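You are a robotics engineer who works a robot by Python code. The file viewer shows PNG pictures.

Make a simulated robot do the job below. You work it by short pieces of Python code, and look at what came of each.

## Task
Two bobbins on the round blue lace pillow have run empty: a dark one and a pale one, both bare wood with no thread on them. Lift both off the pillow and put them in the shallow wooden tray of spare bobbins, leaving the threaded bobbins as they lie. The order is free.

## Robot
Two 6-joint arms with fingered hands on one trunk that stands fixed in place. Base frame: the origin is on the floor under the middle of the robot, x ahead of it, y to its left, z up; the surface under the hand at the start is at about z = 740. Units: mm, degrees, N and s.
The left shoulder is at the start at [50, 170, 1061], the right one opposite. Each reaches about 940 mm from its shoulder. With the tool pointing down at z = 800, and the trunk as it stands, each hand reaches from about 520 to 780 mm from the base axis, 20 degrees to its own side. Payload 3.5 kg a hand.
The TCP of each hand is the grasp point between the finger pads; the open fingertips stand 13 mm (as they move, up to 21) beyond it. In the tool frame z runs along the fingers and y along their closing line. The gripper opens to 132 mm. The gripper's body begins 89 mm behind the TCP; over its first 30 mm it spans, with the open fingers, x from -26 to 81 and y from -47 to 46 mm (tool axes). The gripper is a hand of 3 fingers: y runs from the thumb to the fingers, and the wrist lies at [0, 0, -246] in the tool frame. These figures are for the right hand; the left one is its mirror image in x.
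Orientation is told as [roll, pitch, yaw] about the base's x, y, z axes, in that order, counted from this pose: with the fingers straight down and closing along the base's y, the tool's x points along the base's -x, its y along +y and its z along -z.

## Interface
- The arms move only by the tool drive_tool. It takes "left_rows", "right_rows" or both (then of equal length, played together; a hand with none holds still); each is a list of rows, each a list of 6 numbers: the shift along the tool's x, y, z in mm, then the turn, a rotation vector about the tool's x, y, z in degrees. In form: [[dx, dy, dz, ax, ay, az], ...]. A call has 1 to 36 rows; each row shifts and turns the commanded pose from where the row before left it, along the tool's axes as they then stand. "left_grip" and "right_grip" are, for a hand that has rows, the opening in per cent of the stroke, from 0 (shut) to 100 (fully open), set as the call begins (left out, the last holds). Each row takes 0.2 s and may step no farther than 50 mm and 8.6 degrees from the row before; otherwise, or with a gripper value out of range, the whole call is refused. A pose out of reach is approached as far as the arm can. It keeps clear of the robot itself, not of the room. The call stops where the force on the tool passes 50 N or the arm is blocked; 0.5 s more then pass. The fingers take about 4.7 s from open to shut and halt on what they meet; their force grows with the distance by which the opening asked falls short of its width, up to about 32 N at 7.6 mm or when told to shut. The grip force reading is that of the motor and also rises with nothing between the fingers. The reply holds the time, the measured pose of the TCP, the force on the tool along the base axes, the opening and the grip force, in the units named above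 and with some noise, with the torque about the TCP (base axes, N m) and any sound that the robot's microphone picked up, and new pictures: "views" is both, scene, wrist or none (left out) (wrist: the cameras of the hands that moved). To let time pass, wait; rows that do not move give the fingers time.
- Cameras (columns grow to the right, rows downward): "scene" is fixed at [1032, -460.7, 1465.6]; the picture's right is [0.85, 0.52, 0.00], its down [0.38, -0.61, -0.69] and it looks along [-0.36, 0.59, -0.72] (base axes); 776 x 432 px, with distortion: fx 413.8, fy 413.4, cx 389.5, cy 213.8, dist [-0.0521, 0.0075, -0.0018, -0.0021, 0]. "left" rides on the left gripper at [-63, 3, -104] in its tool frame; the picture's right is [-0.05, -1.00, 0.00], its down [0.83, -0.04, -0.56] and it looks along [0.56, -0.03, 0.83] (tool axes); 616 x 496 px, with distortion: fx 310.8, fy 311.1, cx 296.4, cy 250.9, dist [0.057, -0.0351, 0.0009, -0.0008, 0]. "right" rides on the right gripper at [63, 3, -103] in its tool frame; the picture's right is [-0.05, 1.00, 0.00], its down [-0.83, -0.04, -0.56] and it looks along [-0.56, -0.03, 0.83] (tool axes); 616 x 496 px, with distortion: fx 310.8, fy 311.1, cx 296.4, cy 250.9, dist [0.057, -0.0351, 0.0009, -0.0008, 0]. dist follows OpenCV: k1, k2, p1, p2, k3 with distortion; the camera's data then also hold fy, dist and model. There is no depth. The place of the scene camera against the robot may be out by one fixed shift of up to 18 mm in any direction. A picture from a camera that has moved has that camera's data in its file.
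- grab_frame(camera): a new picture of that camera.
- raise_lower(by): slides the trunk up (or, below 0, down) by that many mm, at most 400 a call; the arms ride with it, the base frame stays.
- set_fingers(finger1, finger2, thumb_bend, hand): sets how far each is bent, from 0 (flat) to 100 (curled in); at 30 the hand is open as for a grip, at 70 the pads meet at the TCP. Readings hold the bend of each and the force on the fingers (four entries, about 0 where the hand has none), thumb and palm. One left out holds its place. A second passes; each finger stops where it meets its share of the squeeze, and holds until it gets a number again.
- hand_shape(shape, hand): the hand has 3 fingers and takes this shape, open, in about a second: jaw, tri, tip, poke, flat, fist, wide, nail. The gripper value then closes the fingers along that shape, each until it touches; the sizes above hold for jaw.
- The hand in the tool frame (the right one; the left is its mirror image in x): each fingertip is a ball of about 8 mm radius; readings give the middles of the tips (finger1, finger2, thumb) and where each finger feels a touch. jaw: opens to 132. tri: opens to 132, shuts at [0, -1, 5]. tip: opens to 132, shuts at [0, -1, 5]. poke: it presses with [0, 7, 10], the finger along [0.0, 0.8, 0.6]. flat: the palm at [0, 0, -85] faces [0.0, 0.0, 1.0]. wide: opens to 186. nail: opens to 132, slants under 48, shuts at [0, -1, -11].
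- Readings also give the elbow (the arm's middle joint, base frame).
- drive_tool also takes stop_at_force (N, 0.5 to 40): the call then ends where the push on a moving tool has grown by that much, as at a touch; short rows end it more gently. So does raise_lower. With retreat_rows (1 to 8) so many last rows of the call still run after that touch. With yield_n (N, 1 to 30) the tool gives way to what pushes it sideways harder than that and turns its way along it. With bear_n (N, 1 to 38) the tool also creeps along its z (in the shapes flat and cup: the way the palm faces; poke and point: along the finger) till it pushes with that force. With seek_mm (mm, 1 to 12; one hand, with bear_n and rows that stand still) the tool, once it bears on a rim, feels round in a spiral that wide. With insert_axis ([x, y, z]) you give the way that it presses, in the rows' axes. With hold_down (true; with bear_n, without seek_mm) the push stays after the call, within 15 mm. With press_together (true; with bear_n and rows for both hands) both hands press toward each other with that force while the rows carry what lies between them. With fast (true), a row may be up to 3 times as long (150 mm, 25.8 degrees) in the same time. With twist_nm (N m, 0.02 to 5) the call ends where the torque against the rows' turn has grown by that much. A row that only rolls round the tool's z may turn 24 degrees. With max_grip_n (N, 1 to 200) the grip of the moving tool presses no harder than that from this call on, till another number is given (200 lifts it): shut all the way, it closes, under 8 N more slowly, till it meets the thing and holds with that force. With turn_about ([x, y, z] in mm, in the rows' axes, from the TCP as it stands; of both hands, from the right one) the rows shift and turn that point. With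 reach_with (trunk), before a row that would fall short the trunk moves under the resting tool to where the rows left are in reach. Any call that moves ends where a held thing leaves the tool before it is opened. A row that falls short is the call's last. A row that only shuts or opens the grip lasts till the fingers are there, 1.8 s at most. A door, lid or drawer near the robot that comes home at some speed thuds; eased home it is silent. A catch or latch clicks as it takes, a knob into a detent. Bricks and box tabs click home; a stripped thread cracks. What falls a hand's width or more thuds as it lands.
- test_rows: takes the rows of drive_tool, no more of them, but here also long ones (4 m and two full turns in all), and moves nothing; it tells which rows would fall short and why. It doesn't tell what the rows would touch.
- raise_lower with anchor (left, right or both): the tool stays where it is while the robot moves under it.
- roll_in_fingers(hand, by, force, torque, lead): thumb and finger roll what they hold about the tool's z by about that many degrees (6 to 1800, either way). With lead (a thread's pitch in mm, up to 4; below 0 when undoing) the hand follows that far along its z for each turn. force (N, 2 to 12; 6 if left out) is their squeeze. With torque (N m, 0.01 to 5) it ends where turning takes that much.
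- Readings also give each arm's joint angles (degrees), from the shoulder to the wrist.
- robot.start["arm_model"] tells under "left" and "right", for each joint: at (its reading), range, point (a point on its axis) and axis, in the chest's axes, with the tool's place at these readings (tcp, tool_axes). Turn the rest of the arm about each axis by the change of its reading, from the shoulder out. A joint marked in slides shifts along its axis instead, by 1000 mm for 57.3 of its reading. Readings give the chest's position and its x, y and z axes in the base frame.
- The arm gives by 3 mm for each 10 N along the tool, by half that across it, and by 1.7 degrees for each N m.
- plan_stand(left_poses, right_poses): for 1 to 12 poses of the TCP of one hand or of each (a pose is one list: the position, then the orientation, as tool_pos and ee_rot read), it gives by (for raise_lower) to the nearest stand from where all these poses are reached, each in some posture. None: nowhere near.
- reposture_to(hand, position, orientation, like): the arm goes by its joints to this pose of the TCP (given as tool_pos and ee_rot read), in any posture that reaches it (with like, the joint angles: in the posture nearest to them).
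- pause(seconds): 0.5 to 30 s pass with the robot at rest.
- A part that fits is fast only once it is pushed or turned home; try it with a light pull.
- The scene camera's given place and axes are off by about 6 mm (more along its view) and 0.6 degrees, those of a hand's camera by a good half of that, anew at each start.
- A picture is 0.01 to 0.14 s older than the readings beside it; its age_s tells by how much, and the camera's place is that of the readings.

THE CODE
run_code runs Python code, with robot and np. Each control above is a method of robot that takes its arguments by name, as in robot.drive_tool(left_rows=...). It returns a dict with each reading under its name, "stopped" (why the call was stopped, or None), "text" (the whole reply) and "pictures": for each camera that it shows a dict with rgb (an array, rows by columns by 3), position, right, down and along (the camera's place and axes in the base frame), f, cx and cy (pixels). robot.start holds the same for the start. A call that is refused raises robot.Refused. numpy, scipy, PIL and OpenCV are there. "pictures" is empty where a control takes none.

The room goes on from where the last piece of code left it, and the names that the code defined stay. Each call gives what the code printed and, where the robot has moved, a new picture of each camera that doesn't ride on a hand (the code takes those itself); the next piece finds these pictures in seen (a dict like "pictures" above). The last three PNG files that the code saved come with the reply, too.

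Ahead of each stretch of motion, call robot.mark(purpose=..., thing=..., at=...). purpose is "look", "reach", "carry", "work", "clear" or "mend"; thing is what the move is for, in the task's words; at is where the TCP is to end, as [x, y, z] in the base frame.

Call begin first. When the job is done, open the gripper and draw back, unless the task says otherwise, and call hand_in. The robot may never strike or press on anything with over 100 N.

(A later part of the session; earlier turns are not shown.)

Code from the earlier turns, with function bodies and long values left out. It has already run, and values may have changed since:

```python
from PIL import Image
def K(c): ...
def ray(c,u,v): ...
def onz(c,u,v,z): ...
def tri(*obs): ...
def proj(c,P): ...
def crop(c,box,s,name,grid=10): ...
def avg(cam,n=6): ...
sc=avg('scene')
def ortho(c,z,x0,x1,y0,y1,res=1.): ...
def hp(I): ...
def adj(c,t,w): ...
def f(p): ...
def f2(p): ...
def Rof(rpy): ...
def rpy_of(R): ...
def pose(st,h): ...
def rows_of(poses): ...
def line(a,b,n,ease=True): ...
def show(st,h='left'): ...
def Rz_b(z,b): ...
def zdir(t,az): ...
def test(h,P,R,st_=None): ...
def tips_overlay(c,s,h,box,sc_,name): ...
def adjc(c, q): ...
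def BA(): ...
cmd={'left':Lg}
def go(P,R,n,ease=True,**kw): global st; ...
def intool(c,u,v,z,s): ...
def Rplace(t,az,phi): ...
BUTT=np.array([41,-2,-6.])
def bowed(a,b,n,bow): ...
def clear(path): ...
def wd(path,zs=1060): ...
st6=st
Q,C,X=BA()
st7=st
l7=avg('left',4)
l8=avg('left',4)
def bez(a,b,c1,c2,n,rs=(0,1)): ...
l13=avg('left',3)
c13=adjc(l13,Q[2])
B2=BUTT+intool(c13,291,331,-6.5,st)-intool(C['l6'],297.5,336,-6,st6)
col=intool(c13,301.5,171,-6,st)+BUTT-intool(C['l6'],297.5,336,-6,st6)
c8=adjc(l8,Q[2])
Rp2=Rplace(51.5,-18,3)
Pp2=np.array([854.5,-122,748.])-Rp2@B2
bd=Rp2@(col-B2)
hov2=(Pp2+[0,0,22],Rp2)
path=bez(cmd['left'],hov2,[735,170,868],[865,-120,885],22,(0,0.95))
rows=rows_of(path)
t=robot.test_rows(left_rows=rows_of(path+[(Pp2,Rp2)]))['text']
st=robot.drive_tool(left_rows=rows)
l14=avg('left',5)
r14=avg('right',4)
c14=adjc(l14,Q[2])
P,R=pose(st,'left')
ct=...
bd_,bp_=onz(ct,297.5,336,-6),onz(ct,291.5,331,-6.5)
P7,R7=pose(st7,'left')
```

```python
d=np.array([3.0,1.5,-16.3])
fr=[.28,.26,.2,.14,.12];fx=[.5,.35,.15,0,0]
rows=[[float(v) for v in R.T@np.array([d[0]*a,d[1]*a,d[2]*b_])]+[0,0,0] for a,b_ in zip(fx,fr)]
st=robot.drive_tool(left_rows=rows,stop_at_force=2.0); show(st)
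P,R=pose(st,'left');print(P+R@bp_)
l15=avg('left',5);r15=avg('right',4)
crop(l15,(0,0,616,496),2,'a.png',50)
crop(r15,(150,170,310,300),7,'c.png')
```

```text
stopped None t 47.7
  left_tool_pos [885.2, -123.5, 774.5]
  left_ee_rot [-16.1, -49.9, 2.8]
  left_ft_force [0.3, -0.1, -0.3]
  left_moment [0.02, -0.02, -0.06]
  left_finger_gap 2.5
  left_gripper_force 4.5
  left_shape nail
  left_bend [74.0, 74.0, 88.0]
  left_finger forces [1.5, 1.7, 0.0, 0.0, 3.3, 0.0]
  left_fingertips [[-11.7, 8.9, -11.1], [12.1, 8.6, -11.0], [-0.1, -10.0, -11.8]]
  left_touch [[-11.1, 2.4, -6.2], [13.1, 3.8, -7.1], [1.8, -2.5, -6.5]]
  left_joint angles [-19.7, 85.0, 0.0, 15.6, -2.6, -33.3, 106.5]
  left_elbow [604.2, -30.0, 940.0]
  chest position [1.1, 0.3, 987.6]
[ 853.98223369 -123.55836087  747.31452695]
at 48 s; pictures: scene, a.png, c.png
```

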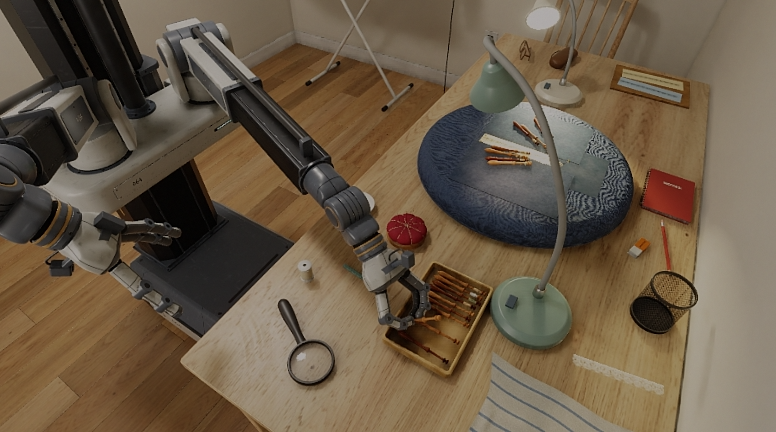

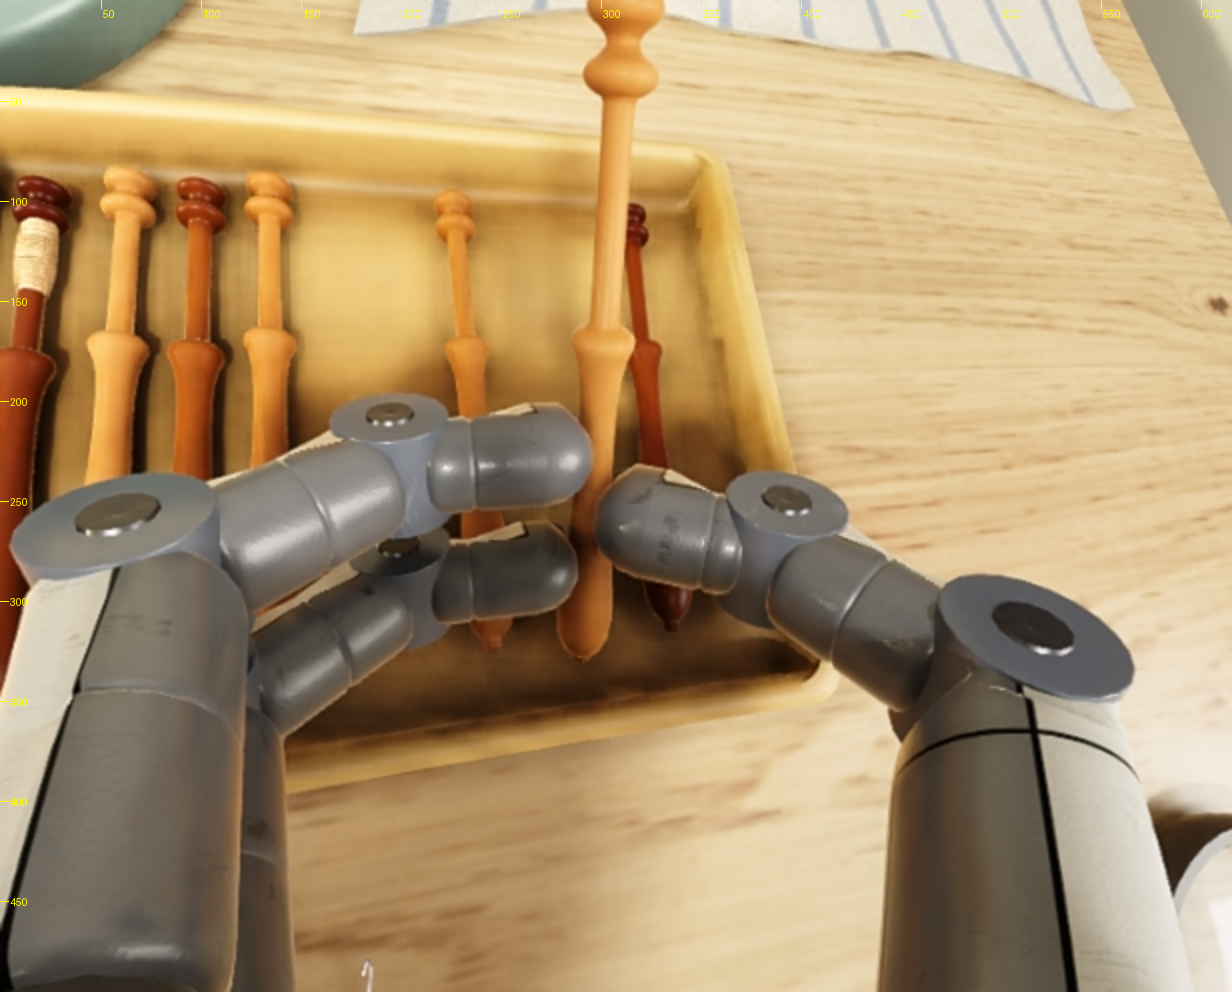

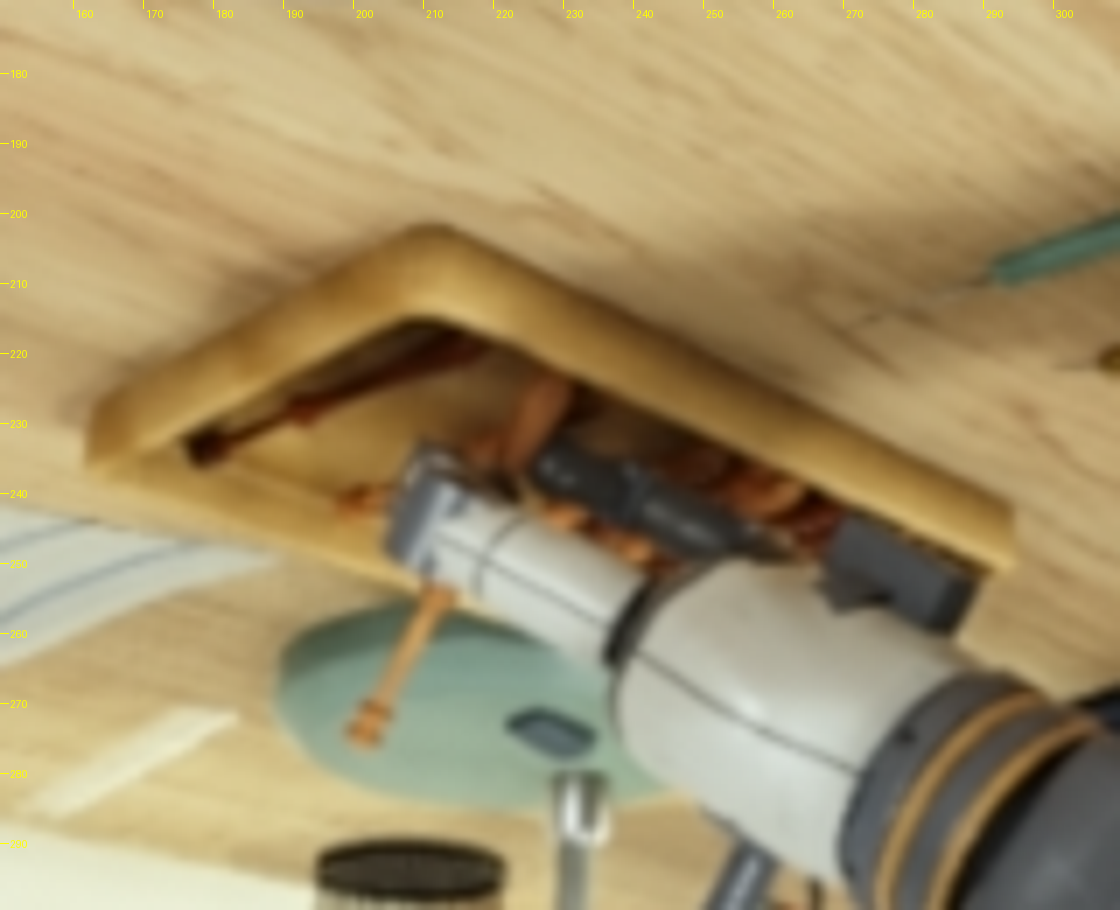

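```python
robot.mark(purpose='clear',thing='pale empty bobbin',at=[885,-123,773])
st=robot.drive_tool(left_rows=[[float(v) for v in R.T@np.array([0,0,-1.0])]+[0,0,0],[0]*6,[0]*6],left_grip=14); show(st); print([x for x in st['text'].split('\n') if not x.startswith(('left_','right_','chest'))])
l16=avg('left',4);s16=avg('scene',4)
crop(l16,(0,0,616,496),2,'a.png',50)
crop(s16,(330,230,510,390),6,'b.png')
```

```text
stopped None t 48.8
  left_tool_pos [884.1, -123.1, 774.5]
  left_ee_rot [-16.1, -49.9, 2.8]
  left_ft_force [0.8, 0.0, 0.4]
  left_mean force [0.12, -0.3, 0.15]
  left_moment [-0.02, -0.02, 0.01]
  left_finger_gap 15.9
  left_gripper_force 0.1
  left_shape nail
  left_bend [70.0, 71.0, 54.0]
  left_finger forces [0.1, 0.1, 0.1, 0.0, 0.0, 0.0]
  left_fingertips [[-12.2, 17.5, -10.6], [12.3, 16.9, -10.7], [-0.3, -18.5, -12.1]]
  left_joint angles [-19.8, 85.0, 0.0, 15.6, -2.7, -33.2, 106.6]
  left_elbow [604.0, -31.8, 938.4]
  chest position [1.0, 0.3, 987.7]
['time_s: 48.8', "left joints allow a turn about the tool's z of: [280.0, -60.0]", 'trunk travel left (down, up): [-474.0, 236.0]']
at 49 s; pictures: scene, a.png, b.png
```

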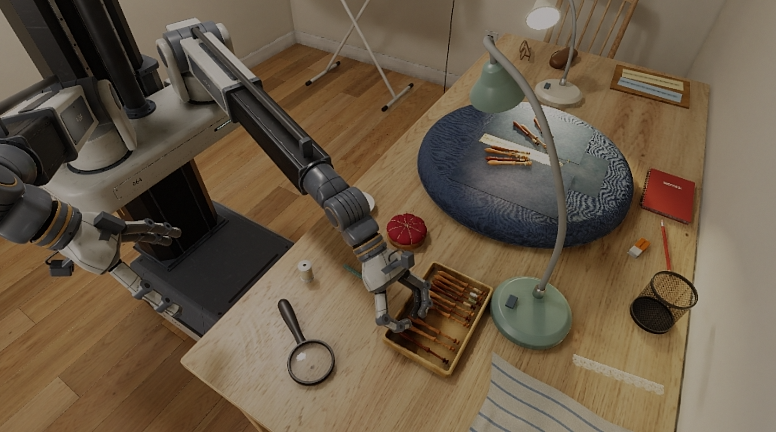

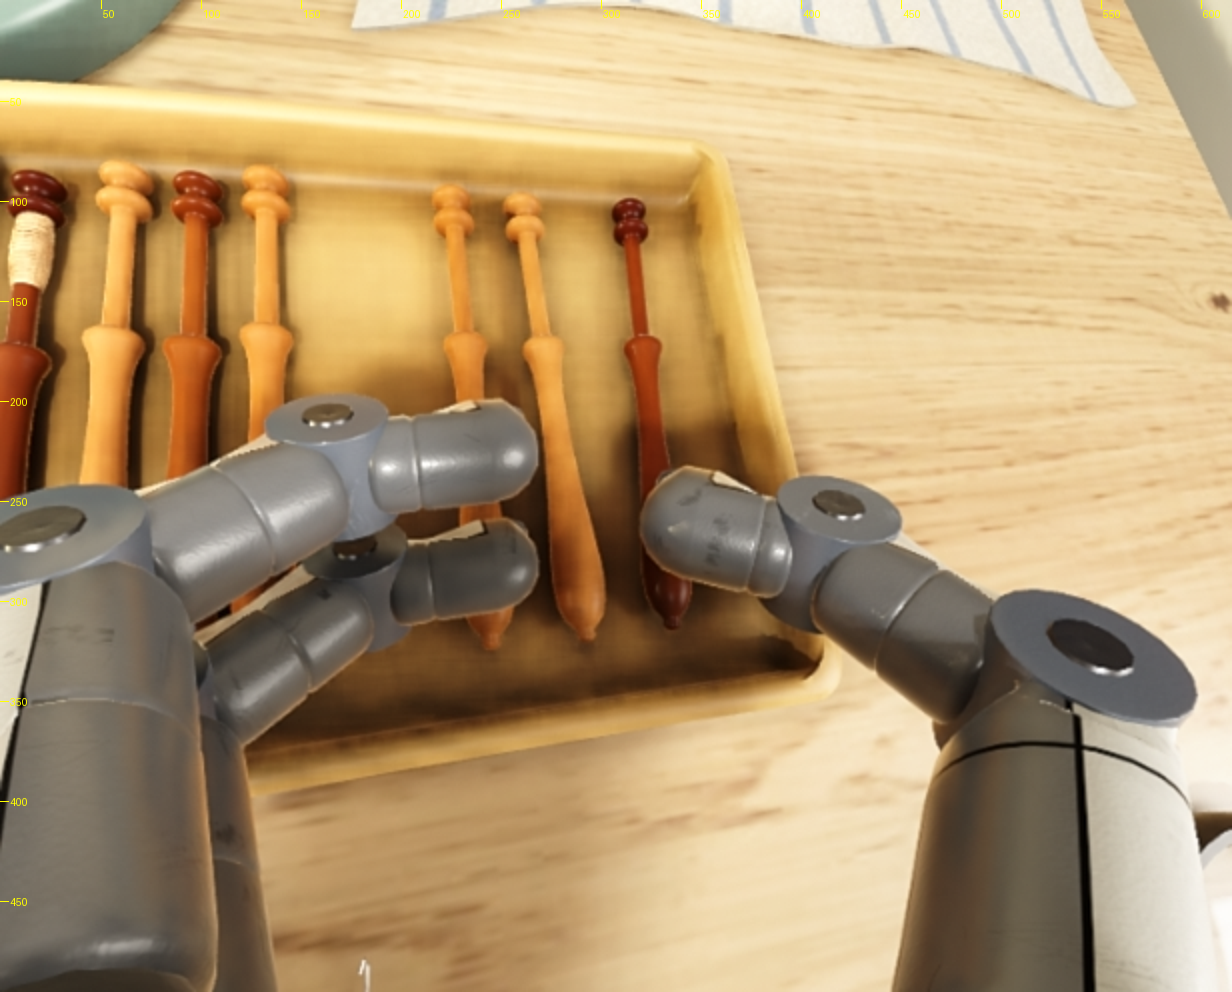

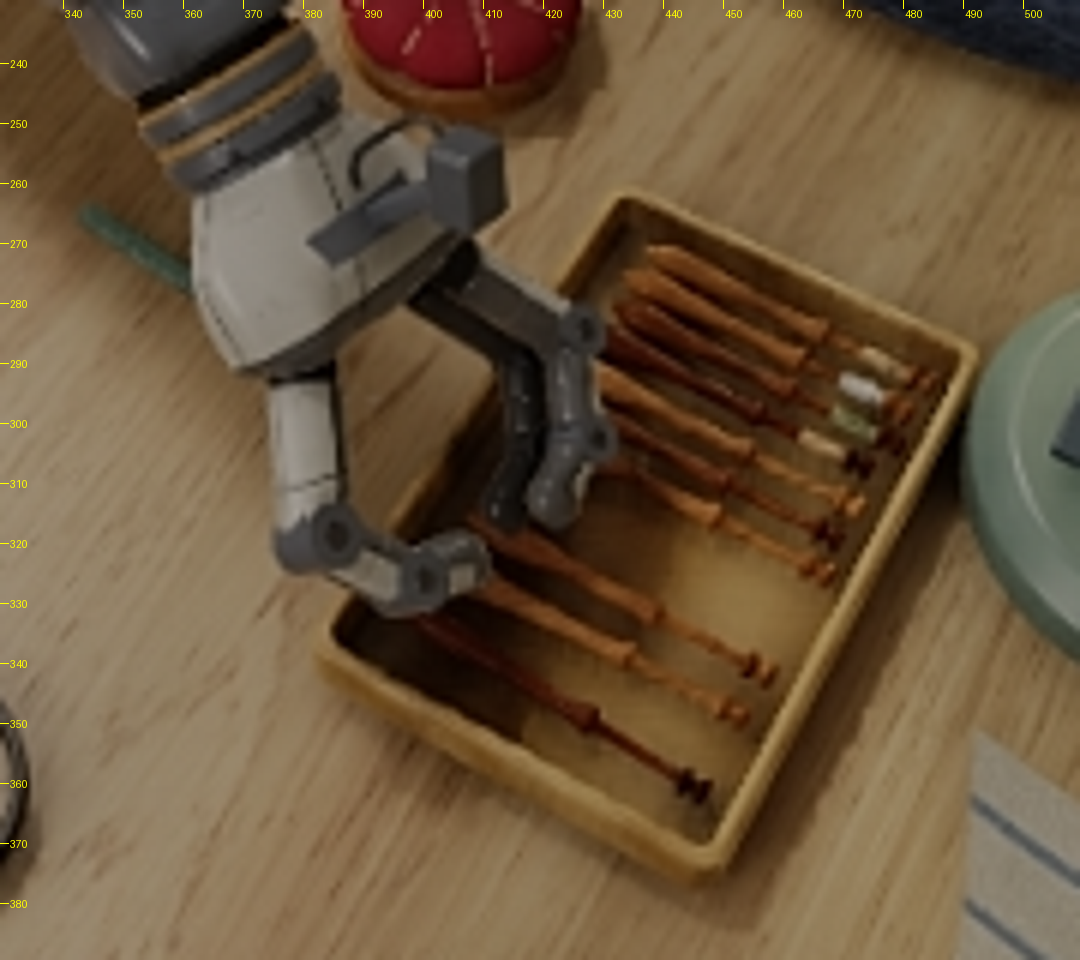

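```python
cur=pose(st,'left');end=(np.array([720.,-60,930]),cur[1])
robot.mark(purpose='clear',thing='tray of spare bobbins',at=[720,-60,930])
st=robot.drive_tool(left_rows=rows_of(bez(cur,end,[872,-120,840],[790,-90,900],10)),left_grip=100); show(st)
sf=avg('scene',6)
a_=np.hstack([sc['rgb'][90:260,400:650],sf['rgb'][90:260,400:650]]);b_=np.hstack([sc['rgb'][230:400,330:580],sf['rgb'][230:400,330:580]])
Image.fromarray(np.vstack([a_,b_])).resize((1500,1020),Image.BICUBIC).save('a.png')
Image.fromarray(np.clip(np.abs(sf['rgb'].astype(int)-sc['rgb'])*4,0,255).astype(np.uint8)).resize((1552,864)).save('b.png')
```

```text
stopped None t 51.2
  left_tool_pos [719.8, -59.6, 928.2]
  left_ee_rot [-16.1, -49.9, 2.8]
  left_ft_force [0.9, 0.9, 1.3]
  left_moment [-0.03, 0.03, 0.01]
  left_finger_gap 131.5
  left_gripper_force 0.1
  left_shape nail
  left_bend [30.0, 30.0, 29.0]
  left_finger forces [0.0, 0.1, 0.0, 0.1, 0.0, 0.1]
  left_fingertips [[-12.2, 73.6, 5.0], [12.1, 73.9, 5.1], [0.8, -74.3, 4.1]]
  left_joint angles [-19.2, 100.2, 0.0, 5.8, -1.4, -48.5, 104.9]
  left_elbow [442.5, 31.9, 1063.1]
  chest position [0.9, 0.4, 987.6]
at 51 s; pictures: scene, a.png, b.png
```

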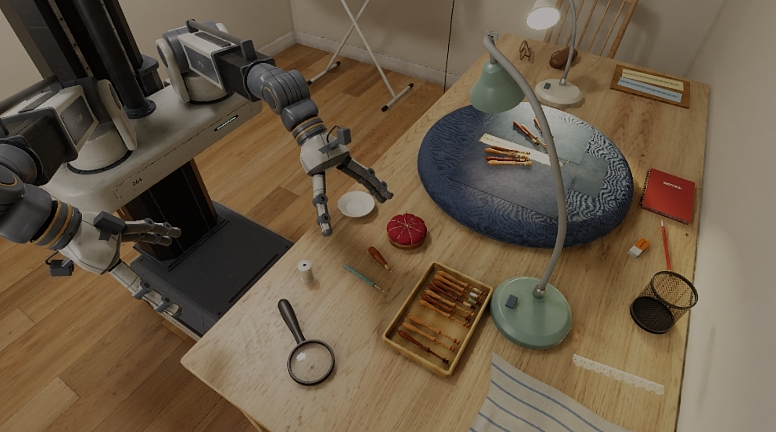

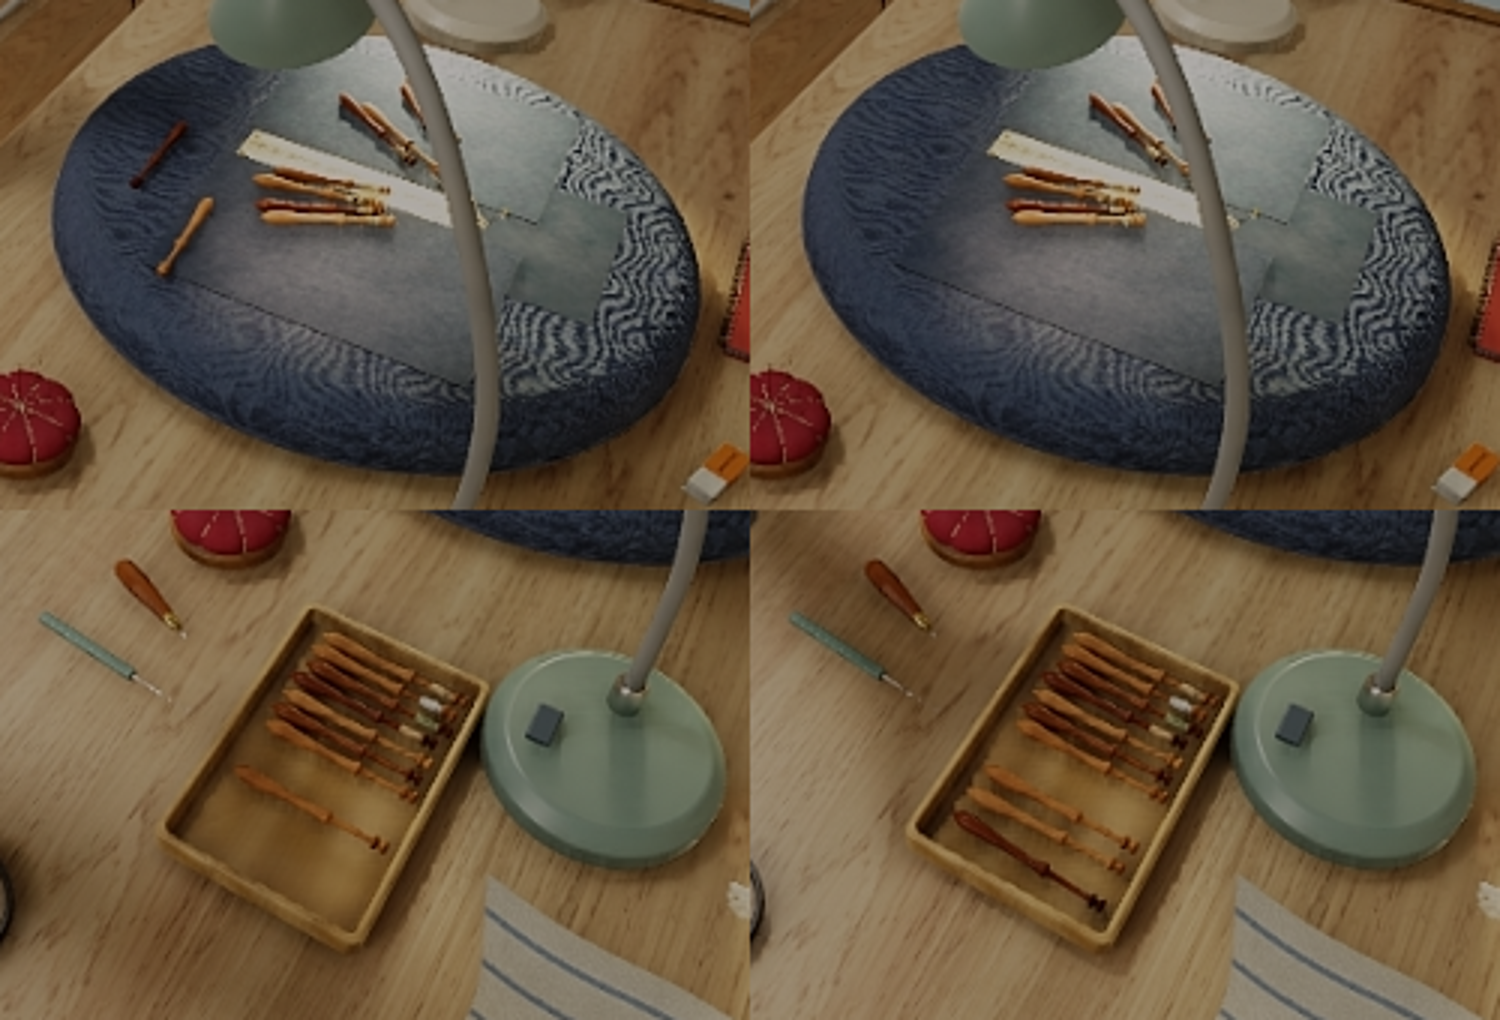

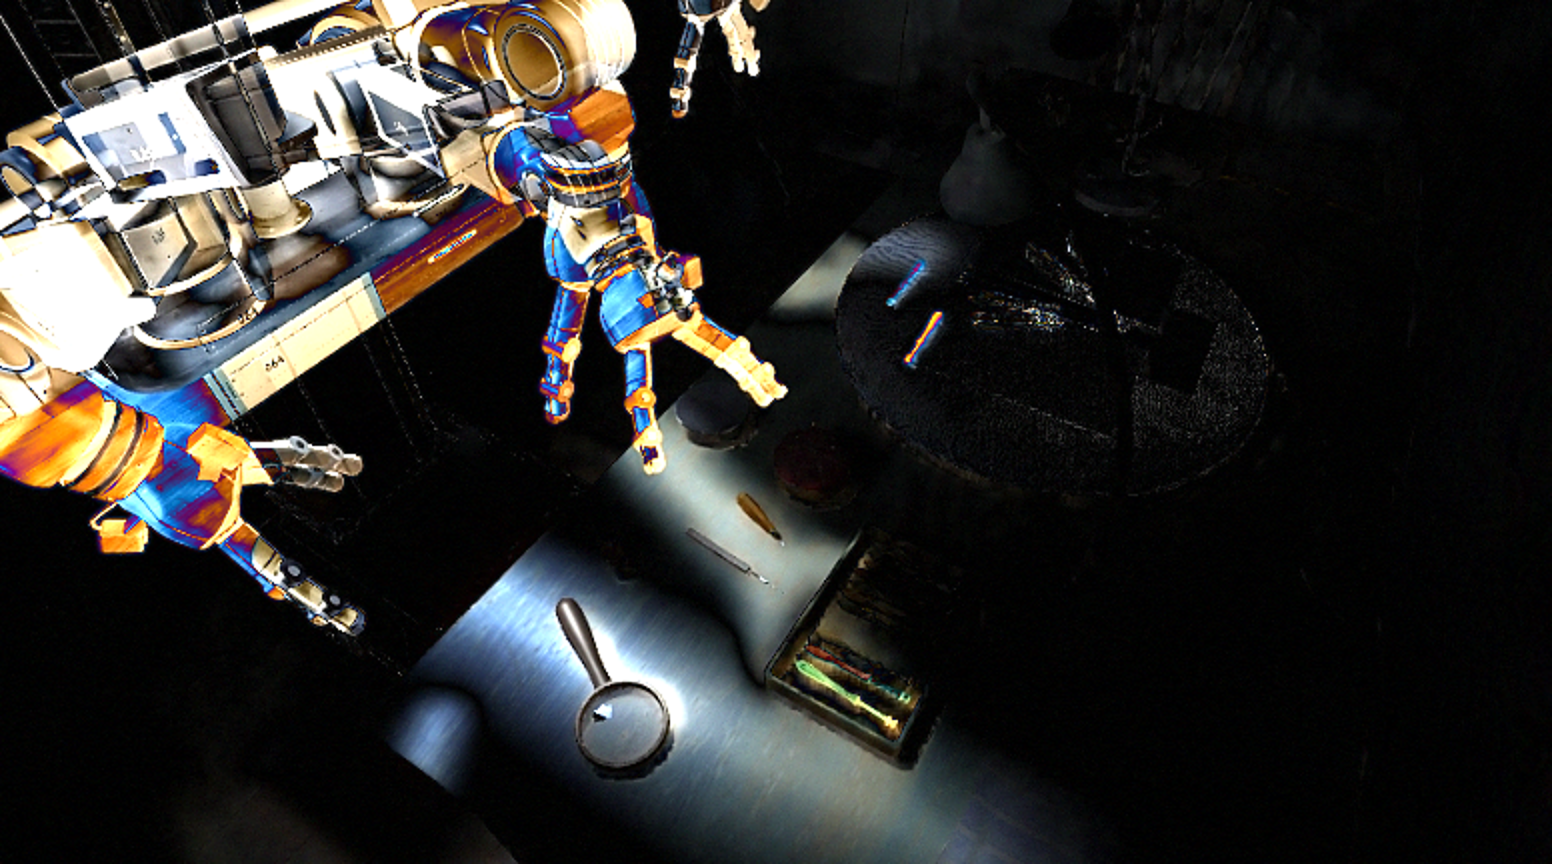

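Request:
hand_in()

```text
Handed in.
```

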